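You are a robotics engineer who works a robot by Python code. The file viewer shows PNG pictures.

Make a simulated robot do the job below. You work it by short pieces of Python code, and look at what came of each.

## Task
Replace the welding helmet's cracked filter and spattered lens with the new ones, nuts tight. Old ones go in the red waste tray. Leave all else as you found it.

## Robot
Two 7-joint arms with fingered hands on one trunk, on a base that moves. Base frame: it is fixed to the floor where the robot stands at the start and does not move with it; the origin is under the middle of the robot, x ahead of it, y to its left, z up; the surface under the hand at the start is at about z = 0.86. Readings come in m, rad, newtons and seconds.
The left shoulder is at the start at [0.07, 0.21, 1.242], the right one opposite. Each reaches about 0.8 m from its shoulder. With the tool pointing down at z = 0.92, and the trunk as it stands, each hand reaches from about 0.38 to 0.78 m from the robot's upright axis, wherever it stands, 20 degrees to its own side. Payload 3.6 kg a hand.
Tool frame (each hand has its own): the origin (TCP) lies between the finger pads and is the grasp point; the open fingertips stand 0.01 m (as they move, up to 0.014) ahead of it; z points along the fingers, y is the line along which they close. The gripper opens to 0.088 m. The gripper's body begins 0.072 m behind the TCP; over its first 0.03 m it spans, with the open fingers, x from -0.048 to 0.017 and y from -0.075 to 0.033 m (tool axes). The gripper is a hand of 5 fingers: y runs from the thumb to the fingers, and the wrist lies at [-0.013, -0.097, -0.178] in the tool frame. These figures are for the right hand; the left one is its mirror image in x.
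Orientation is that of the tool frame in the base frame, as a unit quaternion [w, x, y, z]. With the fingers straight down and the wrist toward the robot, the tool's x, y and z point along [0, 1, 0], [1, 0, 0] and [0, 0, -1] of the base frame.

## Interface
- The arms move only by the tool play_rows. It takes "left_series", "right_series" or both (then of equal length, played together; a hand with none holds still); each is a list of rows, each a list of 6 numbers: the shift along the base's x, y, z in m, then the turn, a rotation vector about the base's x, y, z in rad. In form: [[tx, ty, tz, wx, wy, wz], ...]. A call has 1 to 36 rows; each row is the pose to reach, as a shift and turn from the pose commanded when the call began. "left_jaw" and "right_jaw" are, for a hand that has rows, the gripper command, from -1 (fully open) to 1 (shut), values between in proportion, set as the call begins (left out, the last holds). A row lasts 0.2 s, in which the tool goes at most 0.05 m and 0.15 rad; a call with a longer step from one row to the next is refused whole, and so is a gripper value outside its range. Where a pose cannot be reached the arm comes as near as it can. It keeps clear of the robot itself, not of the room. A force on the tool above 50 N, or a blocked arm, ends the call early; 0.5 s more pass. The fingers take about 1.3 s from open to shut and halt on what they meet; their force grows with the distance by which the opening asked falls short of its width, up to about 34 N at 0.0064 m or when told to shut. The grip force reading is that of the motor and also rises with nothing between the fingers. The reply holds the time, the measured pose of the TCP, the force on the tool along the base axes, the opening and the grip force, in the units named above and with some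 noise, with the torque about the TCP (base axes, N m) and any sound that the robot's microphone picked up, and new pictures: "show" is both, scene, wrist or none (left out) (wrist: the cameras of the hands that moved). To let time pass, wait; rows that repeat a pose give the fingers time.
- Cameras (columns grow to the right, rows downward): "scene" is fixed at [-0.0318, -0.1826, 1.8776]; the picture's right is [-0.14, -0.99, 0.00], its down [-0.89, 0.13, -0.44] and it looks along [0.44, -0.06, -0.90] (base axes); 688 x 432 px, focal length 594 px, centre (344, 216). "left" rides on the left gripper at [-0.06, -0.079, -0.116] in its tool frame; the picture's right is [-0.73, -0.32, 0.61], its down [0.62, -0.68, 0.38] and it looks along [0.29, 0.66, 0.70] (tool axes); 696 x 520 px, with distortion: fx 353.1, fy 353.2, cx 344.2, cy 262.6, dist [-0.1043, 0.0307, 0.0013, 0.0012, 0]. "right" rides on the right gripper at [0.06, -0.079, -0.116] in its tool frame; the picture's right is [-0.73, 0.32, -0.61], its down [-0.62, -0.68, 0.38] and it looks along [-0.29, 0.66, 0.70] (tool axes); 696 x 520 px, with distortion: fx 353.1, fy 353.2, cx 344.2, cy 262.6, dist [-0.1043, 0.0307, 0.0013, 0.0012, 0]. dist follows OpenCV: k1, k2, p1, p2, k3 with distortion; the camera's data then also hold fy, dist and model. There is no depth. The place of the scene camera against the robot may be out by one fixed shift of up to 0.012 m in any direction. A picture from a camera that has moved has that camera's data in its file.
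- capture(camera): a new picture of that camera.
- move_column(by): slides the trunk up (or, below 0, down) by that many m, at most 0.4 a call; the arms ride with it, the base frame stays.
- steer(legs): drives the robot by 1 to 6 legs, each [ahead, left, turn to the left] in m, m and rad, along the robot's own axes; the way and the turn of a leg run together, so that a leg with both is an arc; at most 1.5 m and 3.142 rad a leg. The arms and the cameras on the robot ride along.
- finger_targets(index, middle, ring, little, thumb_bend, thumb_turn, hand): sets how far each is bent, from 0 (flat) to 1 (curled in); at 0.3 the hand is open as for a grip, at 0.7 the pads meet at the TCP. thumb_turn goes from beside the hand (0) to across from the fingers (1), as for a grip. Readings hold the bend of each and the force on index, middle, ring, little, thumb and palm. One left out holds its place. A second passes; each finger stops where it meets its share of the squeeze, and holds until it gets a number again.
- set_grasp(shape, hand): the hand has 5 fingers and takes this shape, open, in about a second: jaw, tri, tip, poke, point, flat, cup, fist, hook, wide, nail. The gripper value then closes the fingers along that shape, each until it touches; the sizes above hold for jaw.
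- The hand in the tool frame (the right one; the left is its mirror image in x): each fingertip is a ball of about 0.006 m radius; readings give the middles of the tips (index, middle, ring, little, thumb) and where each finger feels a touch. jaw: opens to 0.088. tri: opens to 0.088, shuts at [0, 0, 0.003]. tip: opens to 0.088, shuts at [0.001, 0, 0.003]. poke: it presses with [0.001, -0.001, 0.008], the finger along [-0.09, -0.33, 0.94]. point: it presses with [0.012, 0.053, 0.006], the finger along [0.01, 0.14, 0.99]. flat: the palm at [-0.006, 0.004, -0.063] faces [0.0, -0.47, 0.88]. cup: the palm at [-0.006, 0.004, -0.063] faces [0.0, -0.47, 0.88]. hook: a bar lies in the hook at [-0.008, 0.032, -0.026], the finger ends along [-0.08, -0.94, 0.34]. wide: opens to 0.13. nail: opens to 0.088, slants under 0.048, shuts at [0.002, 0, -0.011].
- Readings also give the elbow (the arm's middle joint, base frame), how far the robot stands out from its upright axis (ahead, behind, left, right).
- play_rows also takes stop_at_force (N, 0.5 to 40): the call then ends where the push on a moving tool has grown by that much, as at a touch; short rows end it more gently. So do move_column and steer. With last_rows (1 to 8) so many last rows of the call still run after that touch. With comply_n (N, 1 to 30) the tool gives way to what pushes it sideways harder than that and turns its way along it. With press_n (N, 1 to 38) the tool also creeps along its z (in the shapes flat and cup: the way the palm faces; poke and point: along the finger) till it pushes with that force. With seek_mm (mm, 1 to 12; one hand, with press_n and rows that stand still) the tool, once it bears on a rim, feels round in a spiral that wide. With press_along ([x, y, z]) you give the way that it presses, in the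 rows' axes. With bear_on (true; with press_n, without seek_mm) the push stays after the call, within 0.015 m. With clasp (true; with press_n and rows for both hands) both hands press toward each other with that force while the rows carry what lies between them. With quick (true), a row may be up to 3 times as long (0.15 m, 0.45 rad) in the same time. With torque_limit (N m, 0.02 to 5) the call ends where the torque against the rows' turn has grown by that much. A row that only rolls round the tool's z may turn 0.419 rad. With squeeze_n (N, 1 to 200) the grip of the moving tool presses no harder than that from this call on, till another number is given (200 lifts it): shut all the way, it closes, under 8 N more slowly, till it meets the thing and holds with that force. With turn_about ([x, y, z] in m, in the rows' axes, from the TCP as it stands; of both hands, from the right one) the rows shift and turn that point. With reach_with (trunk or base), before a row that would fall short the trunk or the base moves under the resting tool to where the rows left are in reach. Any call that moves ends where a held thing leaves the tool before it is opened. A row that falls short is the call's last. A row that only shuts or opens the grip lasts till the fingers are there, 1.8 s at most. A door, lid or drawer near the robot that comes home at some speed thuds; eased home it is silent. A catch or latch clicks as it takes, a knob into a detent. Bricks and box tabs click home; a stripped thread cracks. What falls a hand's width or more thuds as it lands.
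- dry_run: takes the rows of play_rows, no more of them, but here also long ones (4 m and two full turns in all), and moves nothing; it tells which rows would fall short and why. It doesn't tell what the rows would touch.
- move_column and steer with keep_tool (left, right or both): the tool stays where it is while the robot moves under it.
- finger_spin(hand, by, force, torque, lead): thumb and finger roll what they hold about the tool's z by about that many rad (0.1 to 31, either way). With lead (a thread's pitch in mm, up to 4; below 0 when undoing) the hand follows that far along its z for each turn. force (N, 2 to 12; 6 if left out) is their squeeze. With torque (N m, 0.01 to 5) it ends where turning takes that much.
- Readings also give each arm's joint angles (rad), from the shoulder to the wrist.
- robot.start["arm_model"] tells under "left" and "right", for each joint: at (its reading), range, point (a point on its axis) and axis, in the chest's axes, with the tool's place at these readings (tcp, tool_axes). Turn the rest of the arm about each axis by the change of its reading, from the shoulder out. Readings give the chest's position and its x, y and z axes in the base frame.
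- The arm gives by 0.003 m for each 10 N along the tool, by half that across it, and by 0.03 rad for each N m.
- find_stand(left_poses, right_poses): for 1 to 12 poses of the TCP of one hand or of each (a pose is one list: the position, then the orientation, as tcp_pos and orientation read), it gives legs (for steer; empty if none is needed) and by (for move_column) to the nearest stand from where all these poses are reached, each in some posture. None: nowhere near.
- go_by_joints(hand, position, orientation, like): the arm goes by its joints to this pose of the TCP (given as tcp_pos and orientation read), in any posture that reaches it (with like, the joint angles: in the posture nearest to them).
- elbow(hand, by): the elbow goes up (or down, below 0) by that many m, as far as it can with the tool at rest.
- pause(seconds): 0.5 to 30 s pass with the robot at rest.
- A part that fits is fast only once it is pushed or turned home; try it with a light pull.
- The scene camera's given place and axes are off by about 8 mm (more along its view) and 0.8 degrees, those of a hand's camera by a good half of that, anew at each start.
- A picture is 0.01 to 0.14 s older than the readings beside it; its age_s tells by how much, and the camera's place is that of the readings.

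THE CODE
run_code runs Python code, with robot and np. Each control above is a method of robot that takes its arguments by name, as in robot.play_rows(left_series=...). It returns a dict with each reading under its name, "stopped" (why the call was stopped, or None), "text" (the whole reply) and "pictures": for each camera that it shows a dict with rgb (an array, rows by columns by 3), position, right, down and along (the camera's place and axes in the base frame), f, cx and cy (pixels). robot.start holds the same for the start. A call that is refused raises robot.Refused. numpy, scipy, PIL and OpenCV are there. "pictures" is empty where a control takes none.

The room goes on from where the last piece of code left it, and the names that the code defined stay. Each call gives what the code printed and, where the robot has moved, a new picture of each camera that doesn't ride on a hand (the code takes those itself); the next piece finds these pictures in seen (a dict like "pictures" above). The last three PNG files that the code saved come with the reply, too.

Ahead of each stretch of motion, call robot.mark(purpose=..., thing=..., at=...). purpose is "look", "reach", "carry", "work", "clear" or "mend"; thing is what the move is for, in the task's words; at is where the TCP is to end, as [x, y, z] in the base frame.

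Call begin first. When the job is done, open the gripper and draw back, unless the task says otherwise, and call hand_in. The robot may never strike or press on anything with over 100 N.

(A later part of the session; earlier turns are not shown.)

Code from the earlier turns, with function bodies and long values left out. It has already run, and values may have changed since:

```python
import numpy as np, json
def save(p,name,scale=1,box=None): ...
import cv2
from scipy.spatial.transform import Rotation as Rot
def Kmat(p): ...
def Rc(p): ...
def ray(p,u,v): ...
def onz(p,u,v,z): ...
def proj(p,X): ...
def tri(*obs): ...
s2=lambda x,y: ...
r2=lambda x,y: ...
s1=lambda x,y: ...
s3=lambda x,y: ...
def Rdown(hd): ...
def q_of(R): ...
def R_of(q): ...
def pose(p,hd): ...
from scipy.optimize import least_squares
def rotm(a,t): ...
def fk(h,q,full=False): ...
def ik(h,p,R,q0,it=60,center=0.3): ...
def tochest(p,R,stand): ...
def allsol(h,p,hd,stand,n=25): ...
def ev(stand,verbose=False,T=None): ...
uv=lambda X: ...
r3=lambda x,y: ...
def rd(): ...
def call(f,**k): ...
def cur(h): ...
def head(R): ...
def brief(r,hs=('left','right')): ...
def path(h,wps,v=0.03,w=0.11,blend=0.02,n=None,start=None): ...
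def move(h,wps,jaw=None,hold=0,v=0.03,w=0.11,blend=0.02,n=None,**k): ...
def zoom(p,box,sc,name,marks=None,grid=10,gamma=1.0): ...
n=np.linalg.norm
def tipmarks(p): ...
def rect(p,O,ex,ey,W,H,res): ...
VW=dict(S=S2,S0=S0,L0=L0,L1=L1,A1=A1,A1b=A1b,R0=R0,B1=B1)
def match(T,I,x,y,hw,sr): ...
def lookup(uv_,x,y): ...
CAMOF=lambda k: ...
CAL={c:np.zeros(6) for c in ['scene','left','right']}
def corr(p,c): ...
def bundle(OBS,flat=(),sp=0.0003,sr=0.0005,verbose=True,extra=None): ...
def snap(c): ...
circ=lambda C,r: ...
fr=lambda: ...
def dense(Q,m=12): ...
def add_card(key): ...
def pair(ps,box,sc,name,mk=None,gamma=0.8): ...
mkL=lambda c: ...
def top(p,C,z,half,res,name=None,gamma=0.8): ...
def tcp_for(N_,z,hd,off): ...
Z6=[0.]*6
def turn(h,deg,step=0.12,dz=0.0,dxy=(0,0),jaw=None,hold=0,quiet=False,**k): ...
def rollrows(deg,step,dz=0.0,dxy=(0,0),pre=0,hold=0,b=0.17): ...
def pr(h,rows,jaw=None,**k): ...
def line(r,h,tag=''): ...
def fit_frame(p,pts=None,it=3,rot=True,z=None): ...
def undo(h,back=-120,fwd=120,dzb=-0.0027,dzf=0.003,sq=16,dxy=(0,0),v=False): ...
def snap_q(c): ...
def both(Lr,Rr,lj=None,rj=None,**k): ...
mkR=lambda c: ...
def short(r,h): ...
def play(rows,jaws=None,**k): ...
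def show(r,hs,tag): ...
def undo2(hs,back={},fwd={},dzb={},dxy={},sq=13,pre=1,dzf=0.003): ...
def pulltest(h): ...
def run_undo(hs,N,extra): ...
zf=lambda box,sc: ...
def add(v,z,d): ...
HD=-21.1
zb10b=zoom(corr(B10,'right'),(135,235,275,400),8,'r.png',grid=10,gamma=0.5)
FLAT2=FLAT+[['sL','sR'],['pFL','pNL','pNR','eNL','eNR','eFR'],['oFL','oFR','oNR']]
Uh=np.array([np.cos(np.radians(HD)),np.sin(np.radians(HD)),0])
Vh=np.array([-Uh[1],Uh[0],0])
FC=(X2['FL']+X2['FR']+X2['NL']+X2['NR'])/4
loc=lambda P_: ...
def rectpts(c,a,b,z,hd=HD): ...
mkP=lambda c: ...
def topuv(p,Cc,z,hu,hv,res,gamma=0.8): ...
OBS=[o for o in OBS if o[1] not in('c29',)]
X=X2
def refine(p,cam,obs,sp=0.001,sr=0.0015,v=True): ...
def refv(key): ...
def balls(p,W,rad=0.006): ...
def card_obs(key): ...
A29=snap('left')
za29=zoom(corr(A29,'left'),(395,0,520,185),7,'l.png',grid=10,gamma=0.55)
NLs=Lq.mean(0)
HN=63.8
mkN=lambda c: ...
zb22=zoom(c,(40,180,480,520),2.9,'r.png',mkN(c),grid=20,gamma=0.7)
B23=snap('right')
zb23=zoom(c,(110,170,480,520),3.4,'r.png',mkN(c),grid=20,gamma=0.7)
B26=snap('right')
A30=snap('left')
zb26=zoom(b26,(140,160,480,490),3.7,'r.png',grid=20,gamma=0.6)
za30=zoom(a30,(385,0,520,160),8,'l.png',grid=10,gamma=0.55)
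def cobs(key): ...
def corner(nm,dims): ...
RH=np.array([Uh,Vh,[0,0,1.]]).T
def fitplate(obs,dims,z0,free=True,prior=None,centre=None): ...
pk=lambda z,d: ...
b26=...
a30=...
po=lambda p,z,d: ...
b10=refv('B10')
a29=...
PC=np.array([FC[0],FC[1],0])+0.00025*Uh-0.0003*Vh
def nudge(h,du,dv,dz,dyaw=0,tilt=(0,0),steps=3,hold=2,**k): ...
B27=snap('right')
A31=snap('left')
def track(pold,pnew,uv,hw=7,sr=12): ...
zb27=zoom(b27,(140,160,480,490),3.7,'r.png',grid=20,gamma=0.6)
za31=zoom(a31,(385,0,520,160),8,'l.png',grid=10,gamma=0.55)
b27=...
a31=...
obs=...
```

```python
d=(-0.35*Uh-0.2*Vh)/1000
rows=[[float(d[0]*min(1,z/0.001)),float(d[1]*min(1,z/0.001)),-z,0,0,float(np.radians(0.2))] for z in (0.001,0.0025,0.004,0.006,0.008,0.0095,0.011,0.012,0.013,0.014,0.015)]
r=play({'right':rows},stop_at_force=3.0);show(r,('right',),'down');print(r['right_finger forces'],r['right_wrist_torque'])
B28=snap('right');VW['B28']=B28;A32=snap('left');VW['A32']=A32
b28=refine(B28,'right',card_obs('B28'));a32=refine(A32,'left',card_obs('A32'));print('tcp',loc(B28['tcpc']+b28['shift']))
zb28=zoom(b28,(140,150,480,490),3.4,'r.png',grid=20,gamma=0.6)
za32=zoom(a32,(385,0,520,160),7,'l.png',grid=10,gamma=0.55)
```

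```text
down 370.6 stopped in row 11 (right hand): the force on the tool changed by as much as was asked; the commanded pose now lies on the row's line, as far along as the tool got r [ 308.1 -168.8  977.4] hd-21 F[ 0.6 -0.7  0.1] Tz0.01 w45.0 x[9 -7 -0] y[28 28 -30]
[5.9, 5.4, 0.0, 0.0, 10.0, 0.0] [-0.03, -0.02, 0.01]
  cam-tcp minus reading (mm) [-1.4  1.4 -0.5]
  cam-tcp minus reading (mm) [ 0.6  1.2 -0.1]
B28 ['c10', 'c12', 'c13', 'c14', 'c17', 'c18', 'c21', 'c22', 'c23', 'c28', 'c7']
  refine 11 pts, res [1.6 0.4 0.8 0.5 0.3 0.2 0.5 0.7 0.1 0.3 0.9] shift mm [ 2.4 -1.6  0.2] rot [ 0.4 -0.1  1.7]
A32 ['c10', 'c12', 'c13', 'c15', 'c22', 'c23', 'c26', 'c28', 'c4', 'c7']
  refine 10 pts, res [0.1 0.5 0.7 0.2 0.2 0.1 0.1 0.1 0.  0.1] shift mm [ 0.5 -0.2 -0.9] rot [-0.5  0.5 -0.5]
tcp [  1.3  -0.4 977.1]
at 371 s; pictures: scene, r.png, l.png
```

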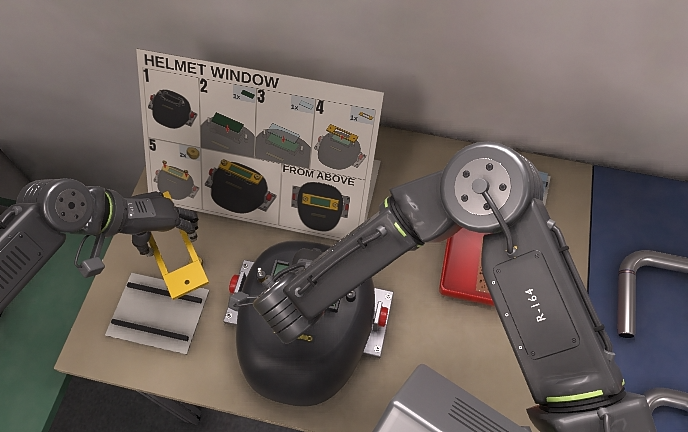

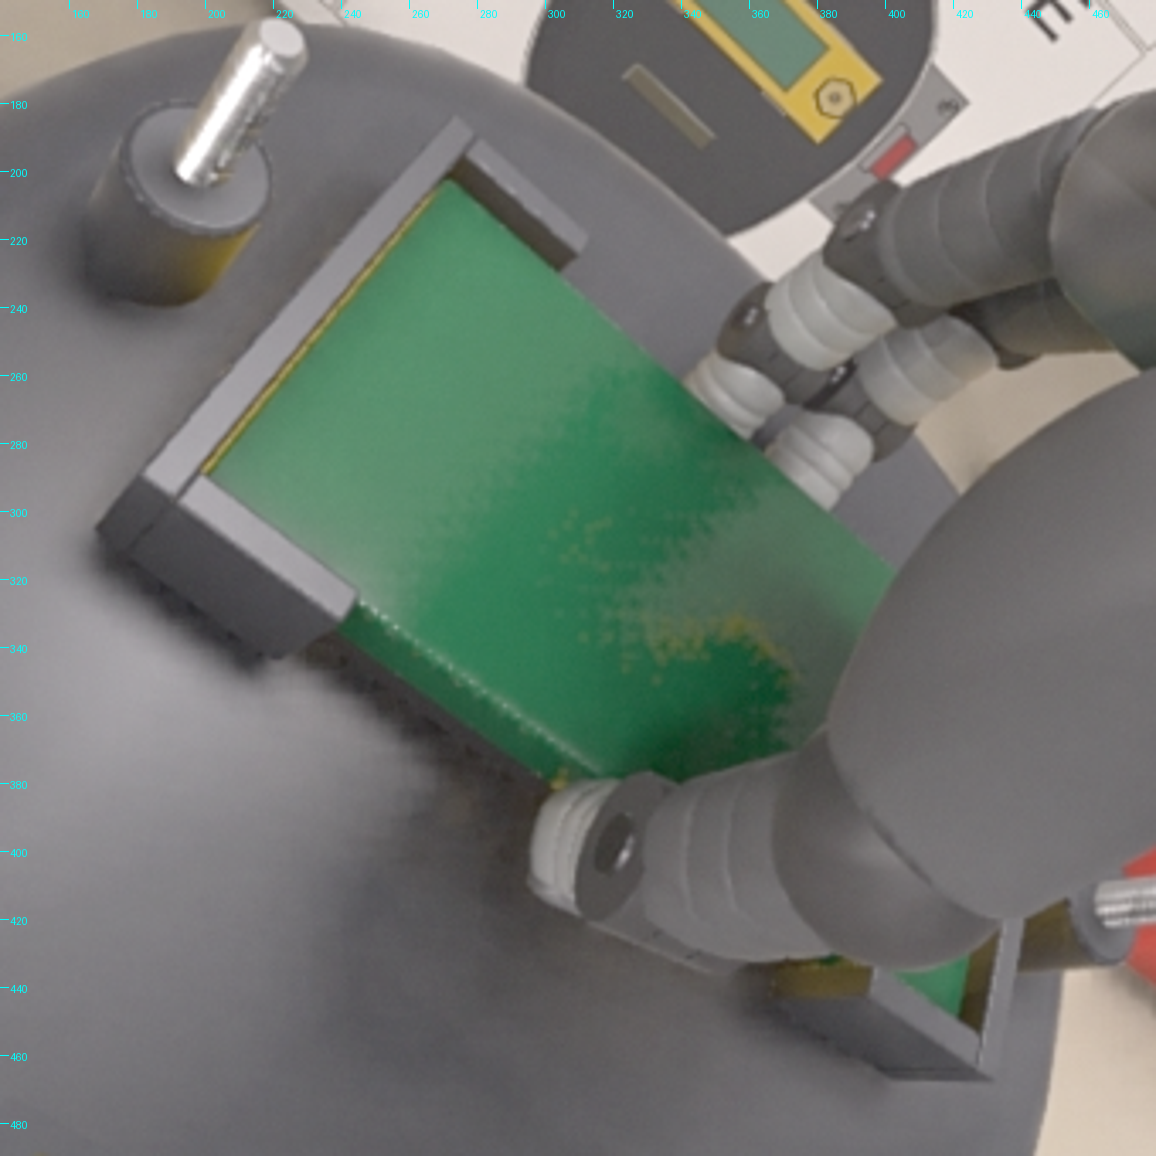

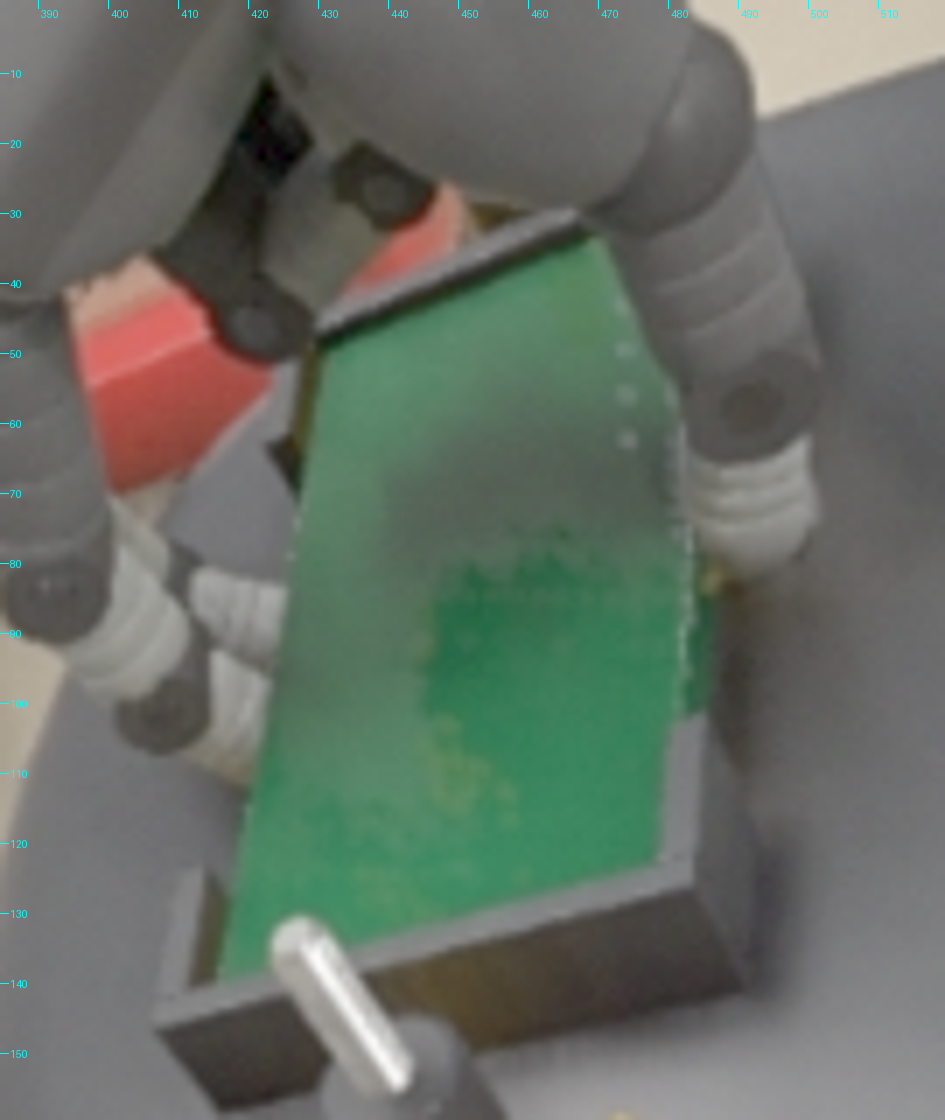

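```python
robot.mark(purpose='clear',thing='new filter',at=[0.308,-0.168,1.03])
r=play({'right':[Z6]},-0.42);show(r,('right',),'open')
robot.mark(purpose='reach',thing='new lens',at=[0.471,-0.6155,0.8785])
p,R=cur('right')
rows=path('right',[(p+[0,0,0.07],HD),((NLs[0]-0.02,NLs[1]+0.05,1.02),HN-8),((NLs[0],NLs[1],0.95),HN),((NLs[0],NLs[1],0.898),HN)],v=0.032,w=0.11,blend=0.022)
print(len(rows),robot.dry_run(right_series=rows)['text'])
r=play({'right':rows+[rows[-1]]*2});show(r,('right',),'go');print(r['right_joint angles'],r['right_fingertips'])
B29=snap('right');VW['B29']=B29;c=corr(B29,'right')
zb29=zoom(c,(130,170,480,520),3.5,'r.png',mkN(c)[1:],grid=20,gamma=0.8)
A33=snap('left');VW['A33']=A33
za33=zoom(corr(A33,'left'),(395,0,520,185),6,'l.png',grid=10,gamma=0.55)
```

```text
open 372.3  r [ 307.1 -169.6  977.9] hd-21 F[ 0.2 -0.3 -0.1] Tz0.01 w62.6 x[7 -8 0] y[38 36 -38]
26 every row is in reach
right fingertips at the last pose, as now bent (base frame): [[0.482, -0.578, 0.895], [0.495, -0.585, 0.895], [0.488, -0.63, 0.944], [0.496, -0.635, 0.949], [0.455, -0.649, 0.894]]
go 378.2  r [ 469.7 -617.3  896.8] hd64 F[ 0.3  0.2 -0.3] Tz0.04 w62.6 x[7 -8 0] y[38 36 -38]
[1.316, 0.862, -1.772, 0.763, 2.463, -1.052, -1.552] [[0.0072, 0.0376, 0.0028], [-0.0084, 0.0365, 0.0032], [-0.0213, -0.006, -0.0458], [-0.0303, -0.007, -0.052], [0.0001, -0.0381, 0.0038]]
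  cam-tcp minus reading (mm) [2.1 1.9 1. ]
  cam-tcp minus reading (mm) [ 1.6  0.5 -1. ]
at 378 s; pictures: scene, r.png, l.png
```

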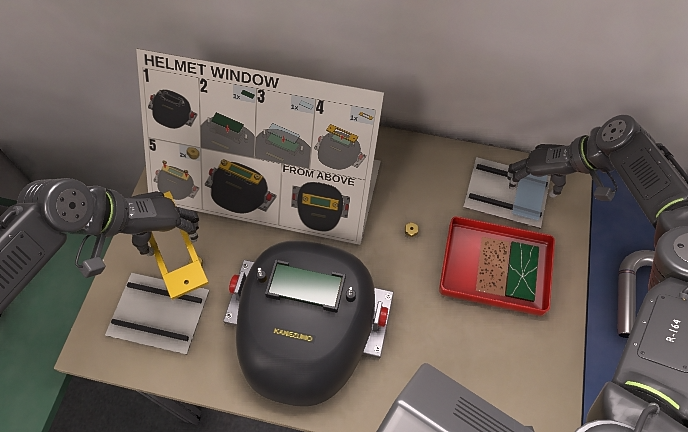

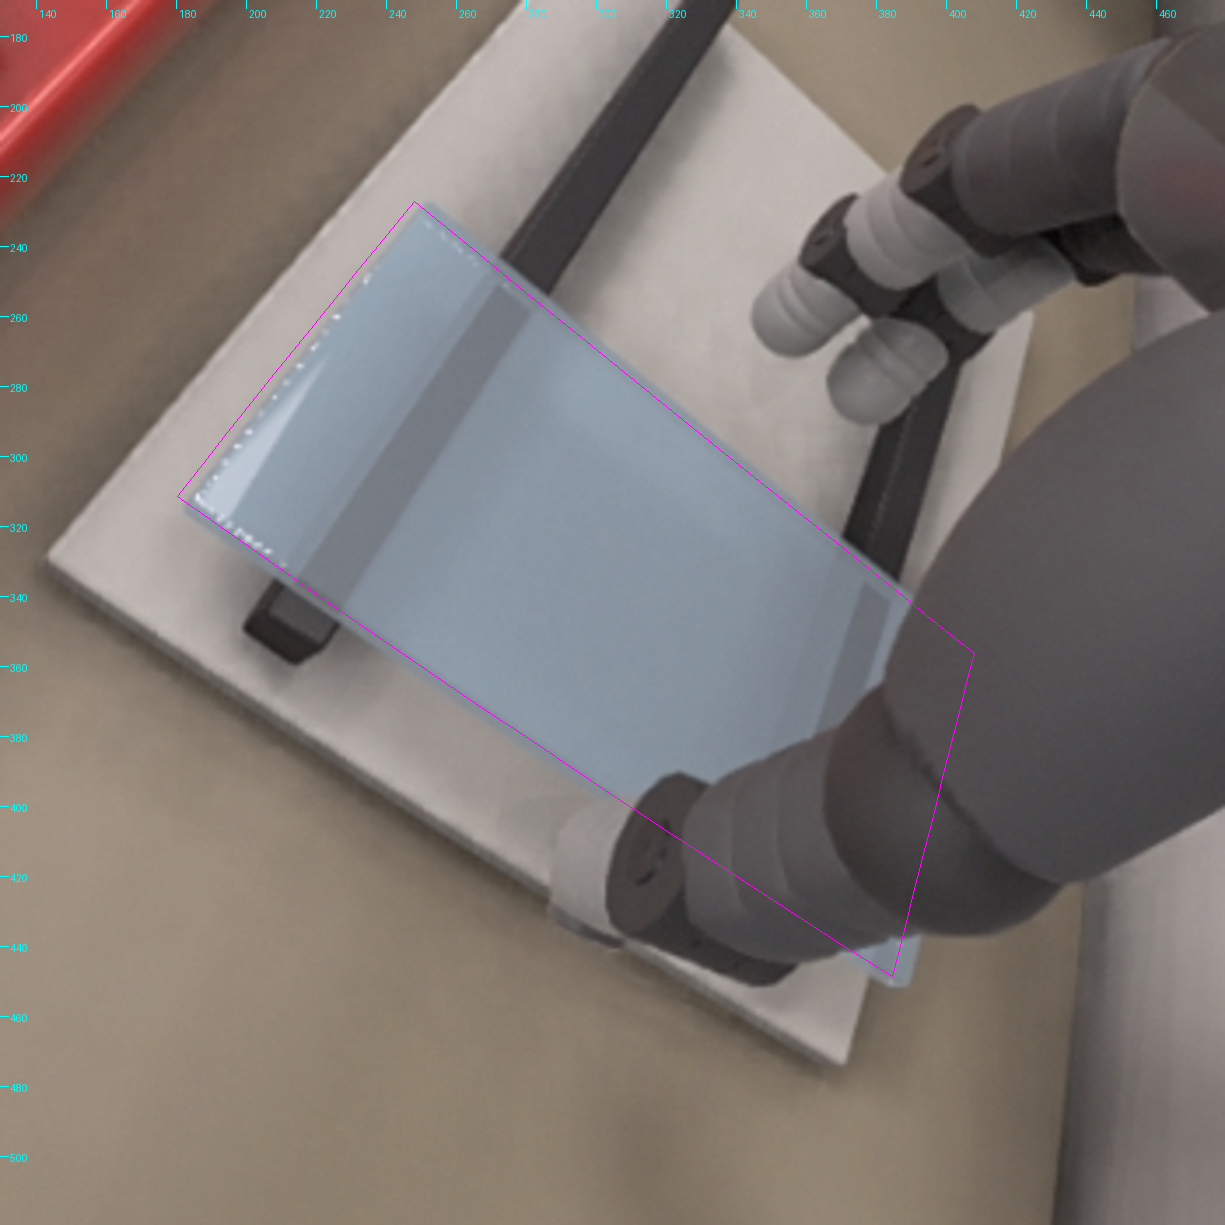

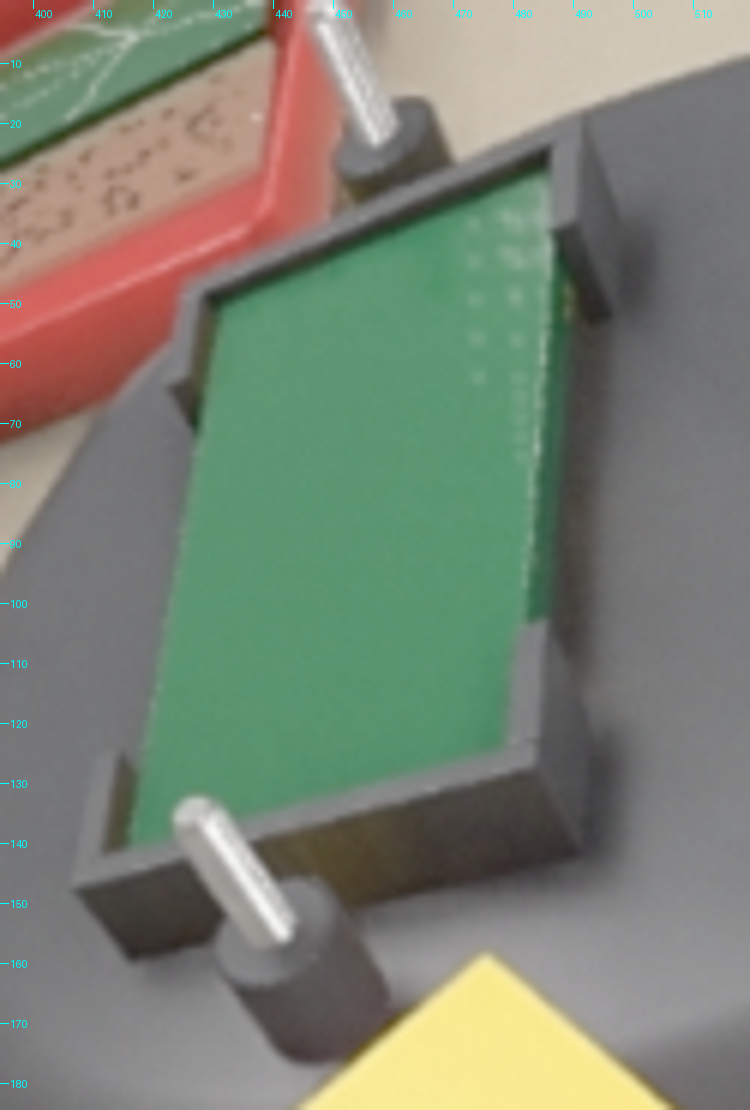

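```python
add('B22',zb22,dict(fD=(585,164),fC=(395,401),lD=(247,611),bD=(549,150)))
add('B23',zb23,dict(fD=(557,99),fC=(311,402),lD=(103,707),bD=(495,97),fB=(1066,952)))
add('B29',zb29,dict(lD=(427,201),lC=(193,497),lB=(909,985),bC=(48,555),bB=(846,1062)))
keep=[o for o in OBS if o[1] not in('k1','k2')]
C2,X2,SD=bundle(keep,FLAT2,sp=0.0008,sr=0.0015,verbose=False)
print({k:((C2[k]-CAL[k])*1000).round(1) for k in C2})
for k in ['lA','lB','lC','lD','fA','fB','fC','fD','bA','bB','bC','bD','pFL','pNL','sL','FL']:print(k,X2[k],((X2[k]-X[k])*1000).round(1))
Xs,CALs=X,dict(CAL)
X=X2;CAL.update(C2)
Lq=np.array([X[k] for k in ('lA','lB','lC','lD')]);NLs=Lq.mean(0);Q=Lq
d=Q[0]-Q[3]+Q[1]-Q[2];e=Q[0]-Q[1]+Q[3]-Q[2];print(NLs,n(d)/2,n(e)/2,np.degrees(np.arctan2(d[1],d[0]))+90,np.degrees(np.arctan2(e[1],e[0])))
b29=refv('B29');t=B29['tcpc']+b29['shift'];print('tcp',t,'rel',NLs-t,head(B29['Rt']))
b23=refv('B23');print('filter top rel in B23',np.mean([X[k] for k in ('fA','fB','fC','fD')],axis=0)-(B23['tcpc']+b23['shift']))
zoom(b29,(170,215,270,330),9,'a.png',[proj(b29,dense(np.vstack([Lq,Lq[:1]])+[0,0,z])) for z in (0,-0.003)],grid=10,gamma=0.9)
```

```text
{'scene': array([-0.7,  0.7, -0.3,  1. ,  0.4, -1.5]), 'left': array([-0.2,  0.1, -0.1, -0.3, -0.2, -1.5]), 'right': array([ 0.3, -0.3,  0.1,  0.6, -0.4, -0.4])}
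lA [ 0.5323 -0.6166  0.8776] [ 1.3 -0.   0.1]
lB [ 0.51   -0.6624  0.8776] [ 1.6 -0.6  0.1]
lC [ 0.4127 -0.6143  0.8777] [1.3 0.1 0.2]
lD [ 0.4352 -0.569   0.8776] [1.4 0.3 0.1]
fA [ 0.5654 -0.5436  0.8823] [1.  0.1 0.3]
fB [ 0.5431 -0.5887  0.8822] [ 0.7 -0.6  0.2]
fC [ 0.4467 -0.5411  0.8823] [ 0.8 -0.1  0.3]
fD [ 0.4687 -0.4961  0.8823] [0.7 0.3 0.4]
bA [ 0.5752 -0.5379  0.8649] [ 1.2 -0.  -0. ]
bB [ 0.5095 -0.6717  0.8649] [ 1.5 -0.4 -0. ]
bC [ 0.4018 -0.6191  0.8649] [ 1.1 -0.2 -0. ]
bD [ 0.4677 -0.4847  0.8649] [ 1.  -0.  -0.1]
pFL [ 0.3575 -0.1246  0.9825] [0.1 0.2 0.3]
pNL [ 0.3014 -0.103   0.9823] [0.1 0.2 0.3]
sL [ 0.3352 -0.0989  1.0048] [0.1 0.2 0.3]
FL [ 0.3668 -0.0965  0.992 ] [0.  0.2 0.3]
[ 0.4726 -0.6156  0.8776] 0.1082899450735091 0.05072878030747523 63.7832776443194 63.7507802513816
  refine 5 pts, res [0.4 0.2 0.2 0.  0.1] shift mm [-0.1 -0.  -1.4] rot [ 0.2 -0.2  0.2]
tcp [ 0.4718 -0.6154  0.8965] rel [ 0.0008 -0.0001 -0.0188] 63.64974015536577
  refine 5 pts, res [0.3 0.4 0.4 0.3 0.3] shift mm [-0.7 -0.1  0. ] rot [ 0.2  0.2 -0.1]
filter top rel in B23 [-0.001   0.0002  0.0044]
at 378 s; pictures: a.png
```

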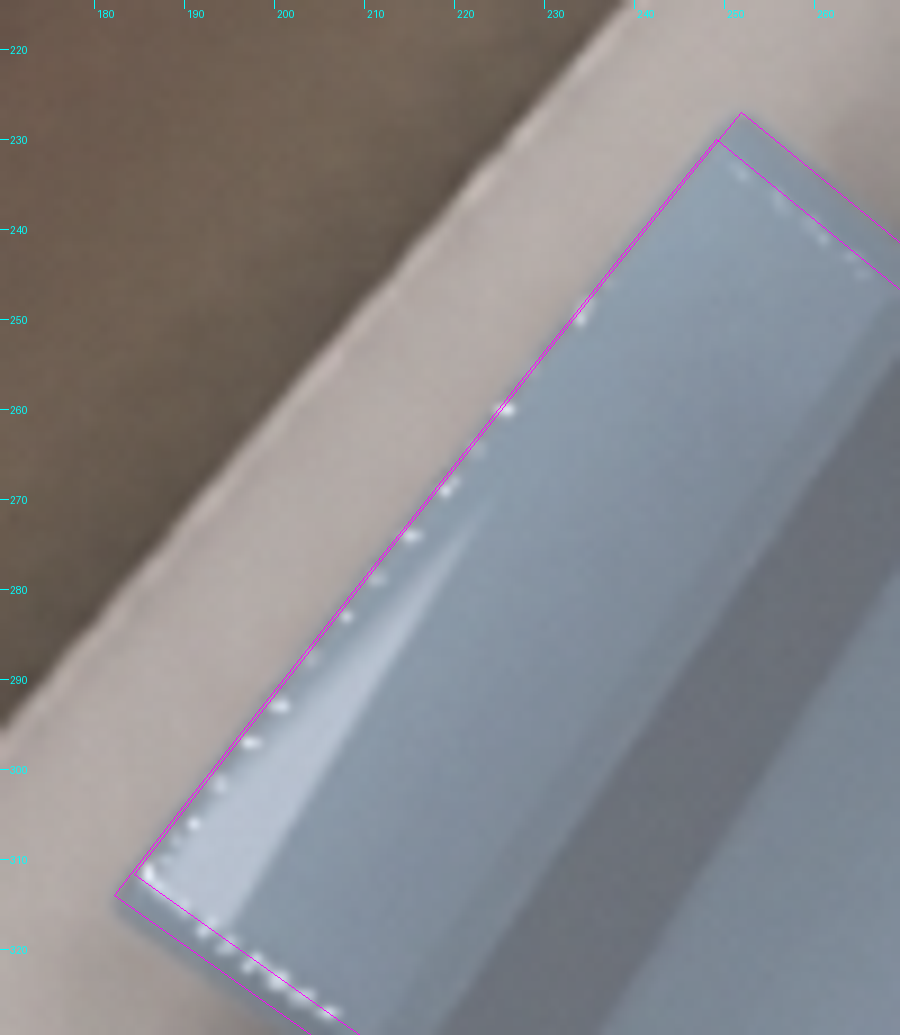

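```python
FC=(X['FL']+X['FR']+X['NL']+X['NR'])/4;PC=np.array([FC[0],FC[1],0])+0.00025*Uh-0.0003*Vh
rows=[[0.0006*min(1,z/0.01),0,-z,0,0,0] for z in (0.004,0.009,0.013,0.0155,0.0168)]
r=play({'right':rows+[rows[-1]]*2},-0.33);show(r,('right',),'down');print(r['right_fingertips'])
B30=snap('right');VW['B30']=B30;c=corr(B30,'right')
zb30=zoom(c,(130,170,480,520),3.5,'r.png',grid=20,gamma=0.8)
```

```text
down 380.6  r [ 472.8 -613.8  880.6] hd64 F[-0.1  0.1  0. ] Tz-0.01 w59.1 x[7 -8 0] y[35 35 -36]
[[0.0073, 0.0352, 0.0029], [-0.0075, 0.0354, 0.0024], [-0.0214, -0.0064, -0.0465], [-0.0303, -0.007, -0.052], [0.0003, -0.0364, 0.0029]]
  cam-tcp minus reading (mm) [ 1.3  1.1 -1.9]
at 381 s; pictures: scene, r.png
```

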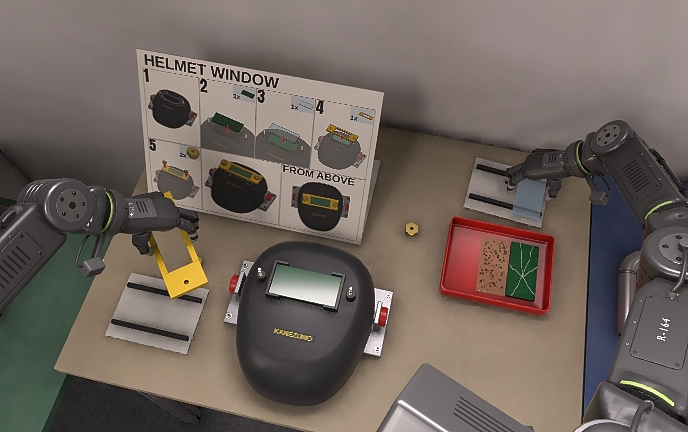

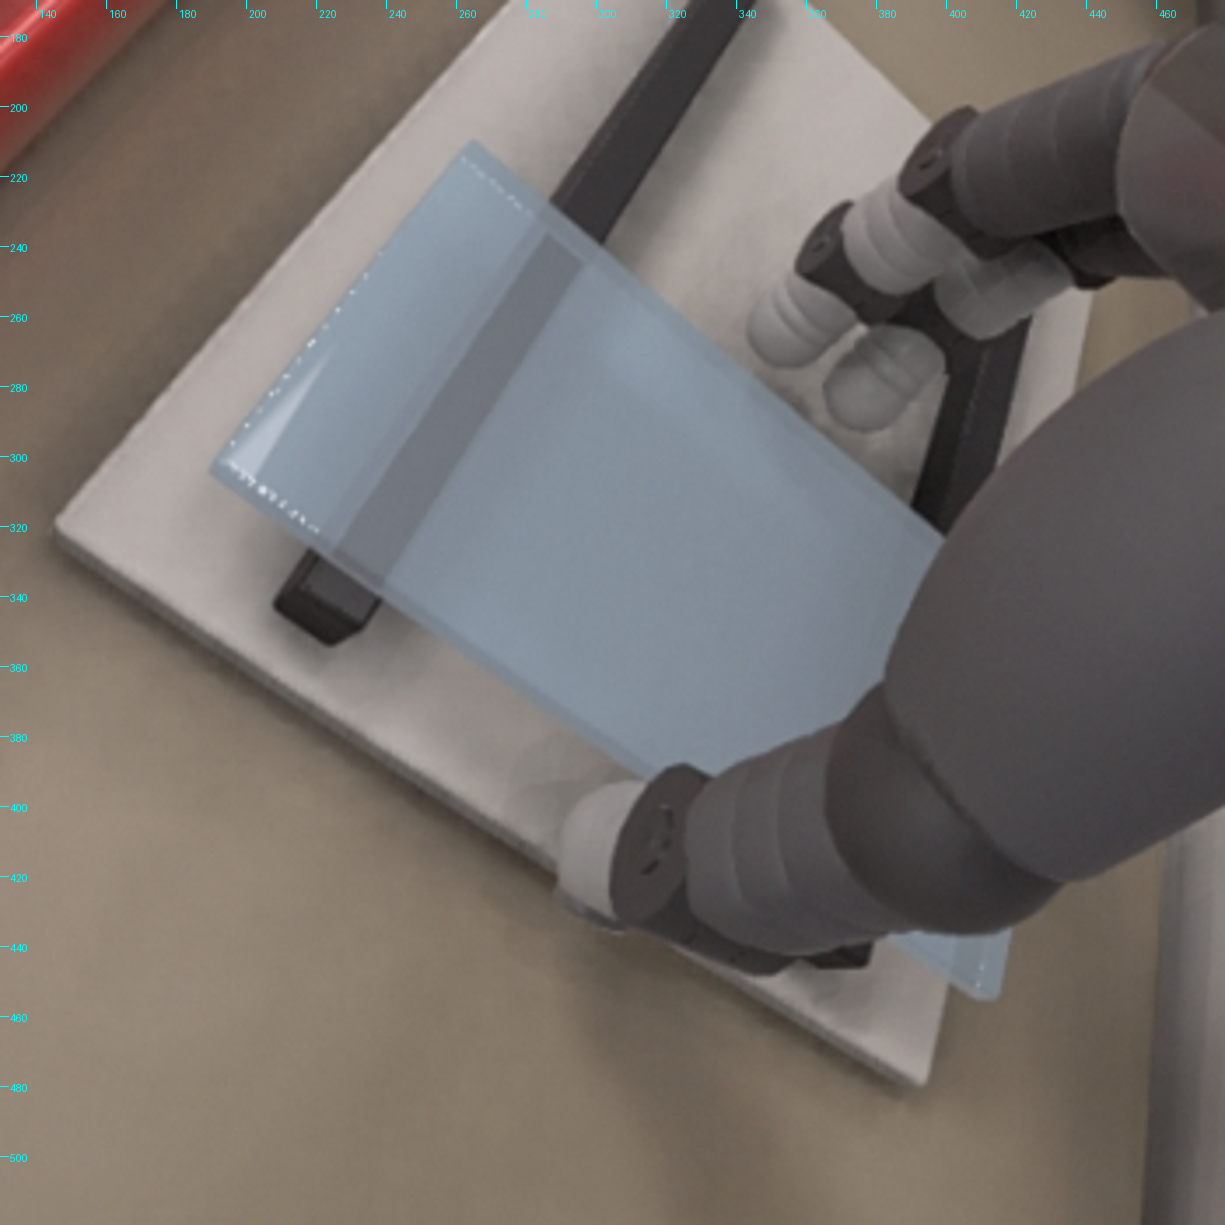

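```python
b30=refine(B30,'right',pk(zb30,dict(lD=(473,138),lC=(218,455),lB=(999,999),bC=(55,522),bB=(926,1084))),sp=0.0015)
t=B30['tcpc']+b30['shift'];rel=NLs-t;print('tcp',t,'rel',rel,'in tool',B30['Rt'].T@rel,head(B30['Rt']))
```

```text
refine 5 pts, res [0.4 0.2 0.  0.3 0.4] shift mm [-0.3 -1.1  0.1] rot [ 0.   0.1 -1.1]
tcp [ 0.4739 -0.6138  0.8787] rel [-0.0013 -0.0017 -0.0011] in tool [ 0.0004 -0.0021  0.0011] 63.76160943041672
at 381 s; pictures: none, as the robot has not moved
```

```python
r=play({'right':[Z6]*4},1,squeeze_n=6);show(r,('right',),'grip');print(r['right_fingertips'],r.get('right_touch'),r['right_finger forces'],r['right_gripper_force'])
B31=snap('right');VW['B31']=B31;c=corr(B31,'right')
zb31=zoom(c,(130,170,480,520),3.5,'r.png',grid=20,gamma=0.8)
```

```text
grip 382.5  r [ 472.8 -613.7  880.5] hd64 F[-0.  -0.  -0.2] Tz-0.01 w46.1 x[7 -9 -0] y[29 29 -31]
[[0.0069, 0.0293, 0.0023], [-0.0086, 0.029, 0.0026], [-0.0209, -0.0062, -0.0526], [-0.0316, -0.0051, -0.0578], [-0.0001, -0.0311, 0.0025]] [[0.0062, 0.0251, 0.0035], [-0.0083, 0.0252, 0.0027], None, None, [0.0001, -0.0262, 0.0015]] [3.1, 2.8, 0.1, 0.0, 5.9, 0.0] 6.5
  cam-tcp minus reading (mm) [ 1.2  1.5 -2. ]
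at 383 s; pictures: scene, r.png
```

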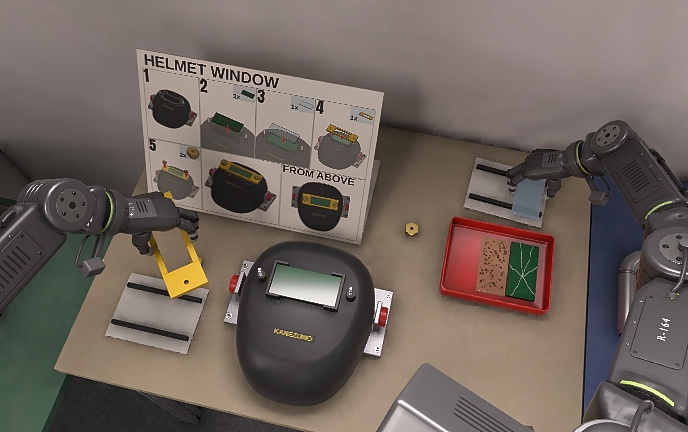

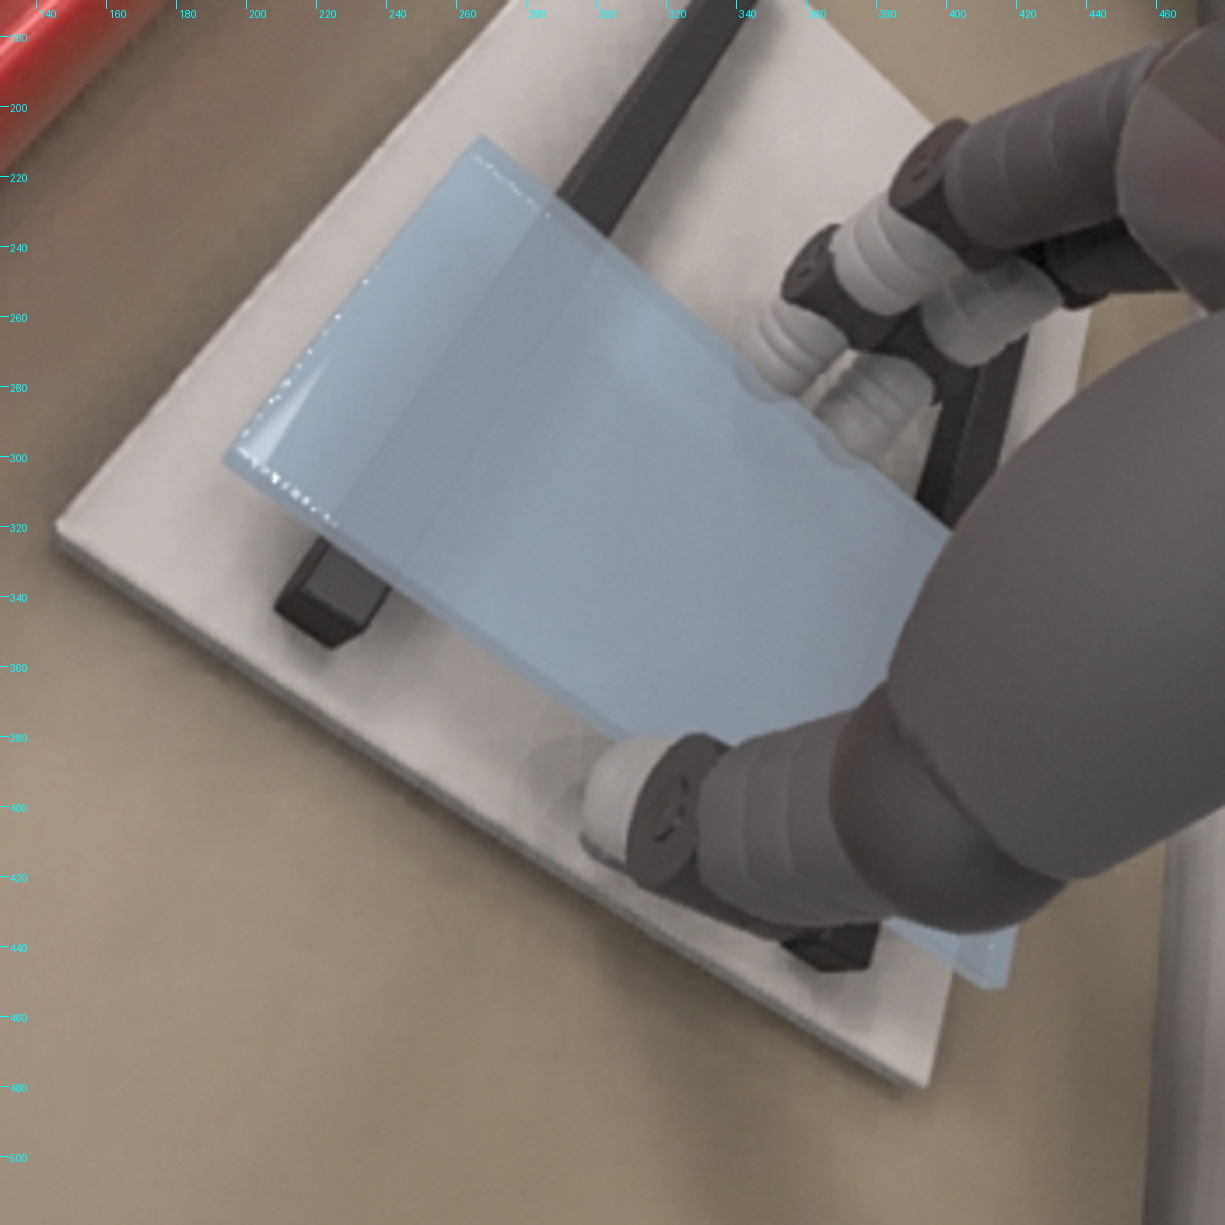

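```python
robot.mark(purpose='carry',thing='new lens',at=[0.308,-0.168,0.984])
r=play({'right':[[0,0,z,0,0,0] for z in (0.002,0.005,0.009,0.014,0.018)]});show(r,('right',),'lift');print(r['right_fingertips'],r.get('right_touch'),r['right_finger forces'])
B32=snap('right');VW['B32']=B32;c=corr(B32,'right')
zb32=zoom(c,(130,170,480,520),3.5,'r.png',grid=20,gamma=0.8)
```

```text
lift 383.9  r [ 472.  -613.7  898.1] hd64 F[-0.2 -0.7  0.4] Tz0.03 w46.1 x[7 -9 -0] y[29 29 -31]
[[0.0069, 0.0293, 0.0023], [-0.0086, 0.029, 0.0026], [-0.0207, -0.0052, -0.0539], [-0.0309, -0.0051, -0.0587], [-0.0001, -0.0311, 0.0025]] [[0.0065, 0.0252, 0.0028], [-0.0082, 0.0245, 0.0022], None, None, [0.0002, -0.0264, 0.0006]] [3.0, 2.7, 0.1, 0.0, 5.9, 0.0]
  cam-tcp minus reading (mm) [0.2 0.9 0.3]
at 384 s; pictures: scene, r.png
```

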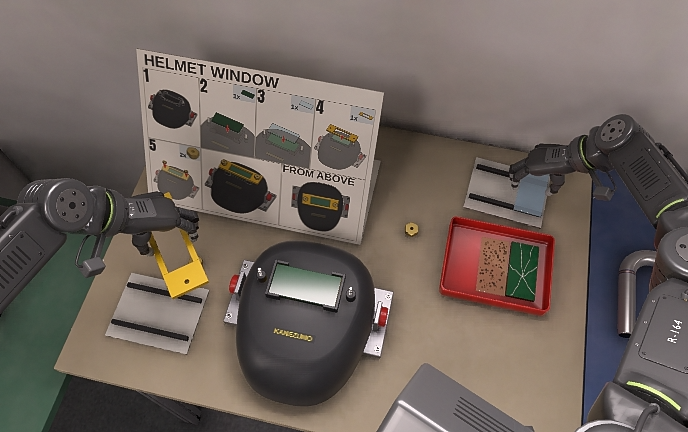

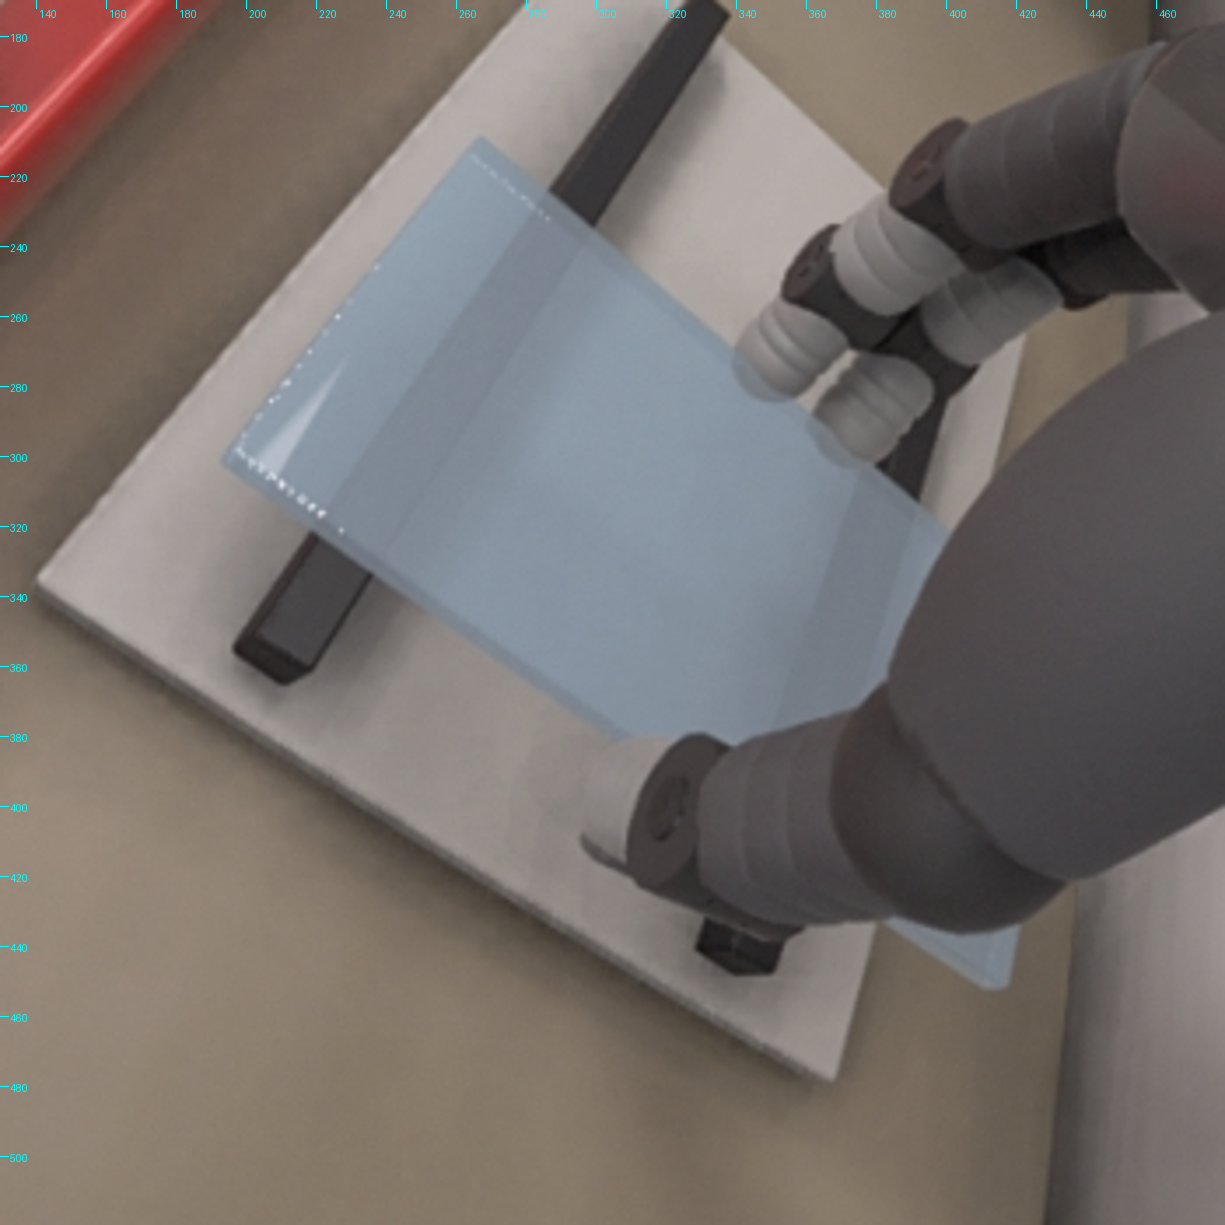

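```python
p,R=cur('right')
T=PC+0.0008*Uh
rows=path('right',[(p+[-0.005,0.01,0.09],HN),((FC[0]+0.02,FC[1]-0.04,1.055),HD+8),((T[0],T[1],1.045),HD),((T[0],T[1],0.993),HD)],v=0.025,w=0.085,blend=0.018)
print(len(rows),robot.dry_run(right_series=rows)['text'])
r=play({'right':rows+[rows[-1]]*2});show(r,('right',),'go');print(r['right_fingertips'],r.get('right_touch'))
B33=snap('right');VW['B33']=B33;A34=snap('left');VW['A34']=A34
b33=refine(B33,'right',card_obs('B33'));a34=refine(A34,'left',card_obs('A34'))
zb33=zoom(b33,(140,160,480,490),3.7,'r.png',grid=20,gamma=0.6)
za34=zoom(a34,(385,0,520,160),8,'l.png',grid=10,gamma=0.6)
```

```text
32 every row is in reach
right fingertips at the last pose, as now bent (base frame): [[0.339, -0.174, 0.991], [0.333, -0.188, 0.991], [0.297, -0.187, 1.048], [0.293, -0.197, 1.053], [0.28, -0.158, 0.991]]
go 391.6  r [ 308.  -169.4  992.3] hd-21 F[ 0.1  0.  -0.4] Tz-0.01 w45.8 x[7 -7 0] y[28 29 -31]
[[0.0071, 0.0281, 0.0028], [-0.0072, 0.0293, 0.0028], [-0.0211, -0.0041, -0.0548], [-0.0309, -0.0051, -0.0587], [0.0003, -0.0307, 0.0021]] [[0.0078, 0.0238, 0.0031], [-0.007, 0.0236, 0.0037], None, None, [0.0018, -0.0268, 0.0026]]
  cam-tcp minus reading (mm) [ 1.3 -0.8  0.1]
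  cam-tcp minus reading (mm) [ 1.  -0.8 -0.5]
B33 ['c10', 'c12', 'c13', 'c14', 'c17', 'c18', 'c21', 'c22', 'c23', 'c28', 'c7']
  refine 11 pts, res [1.  0.7 0.7 0.2 0.2 0.6 0.1 0.1 0.4 0.4 0.5] shift mm [0.4 0.6 0.1] rot [ 0.6 -0.5  0.8]
A34 ['c10', 'c12', 'c13', 'c15', 'c22', 'c23', 'c26', 'c28', 'c4', 'c7']
  refine 10 pts, res [0.2 0.4 0.5 0.1 0.3 0.2 0.1 0.2 0.1 0.2] shift mm [-0.1 -0.   0.8] rot [ 0.5 -0.4 -0.1]
at 392 s; pictures: scene, r.png, l.png
```

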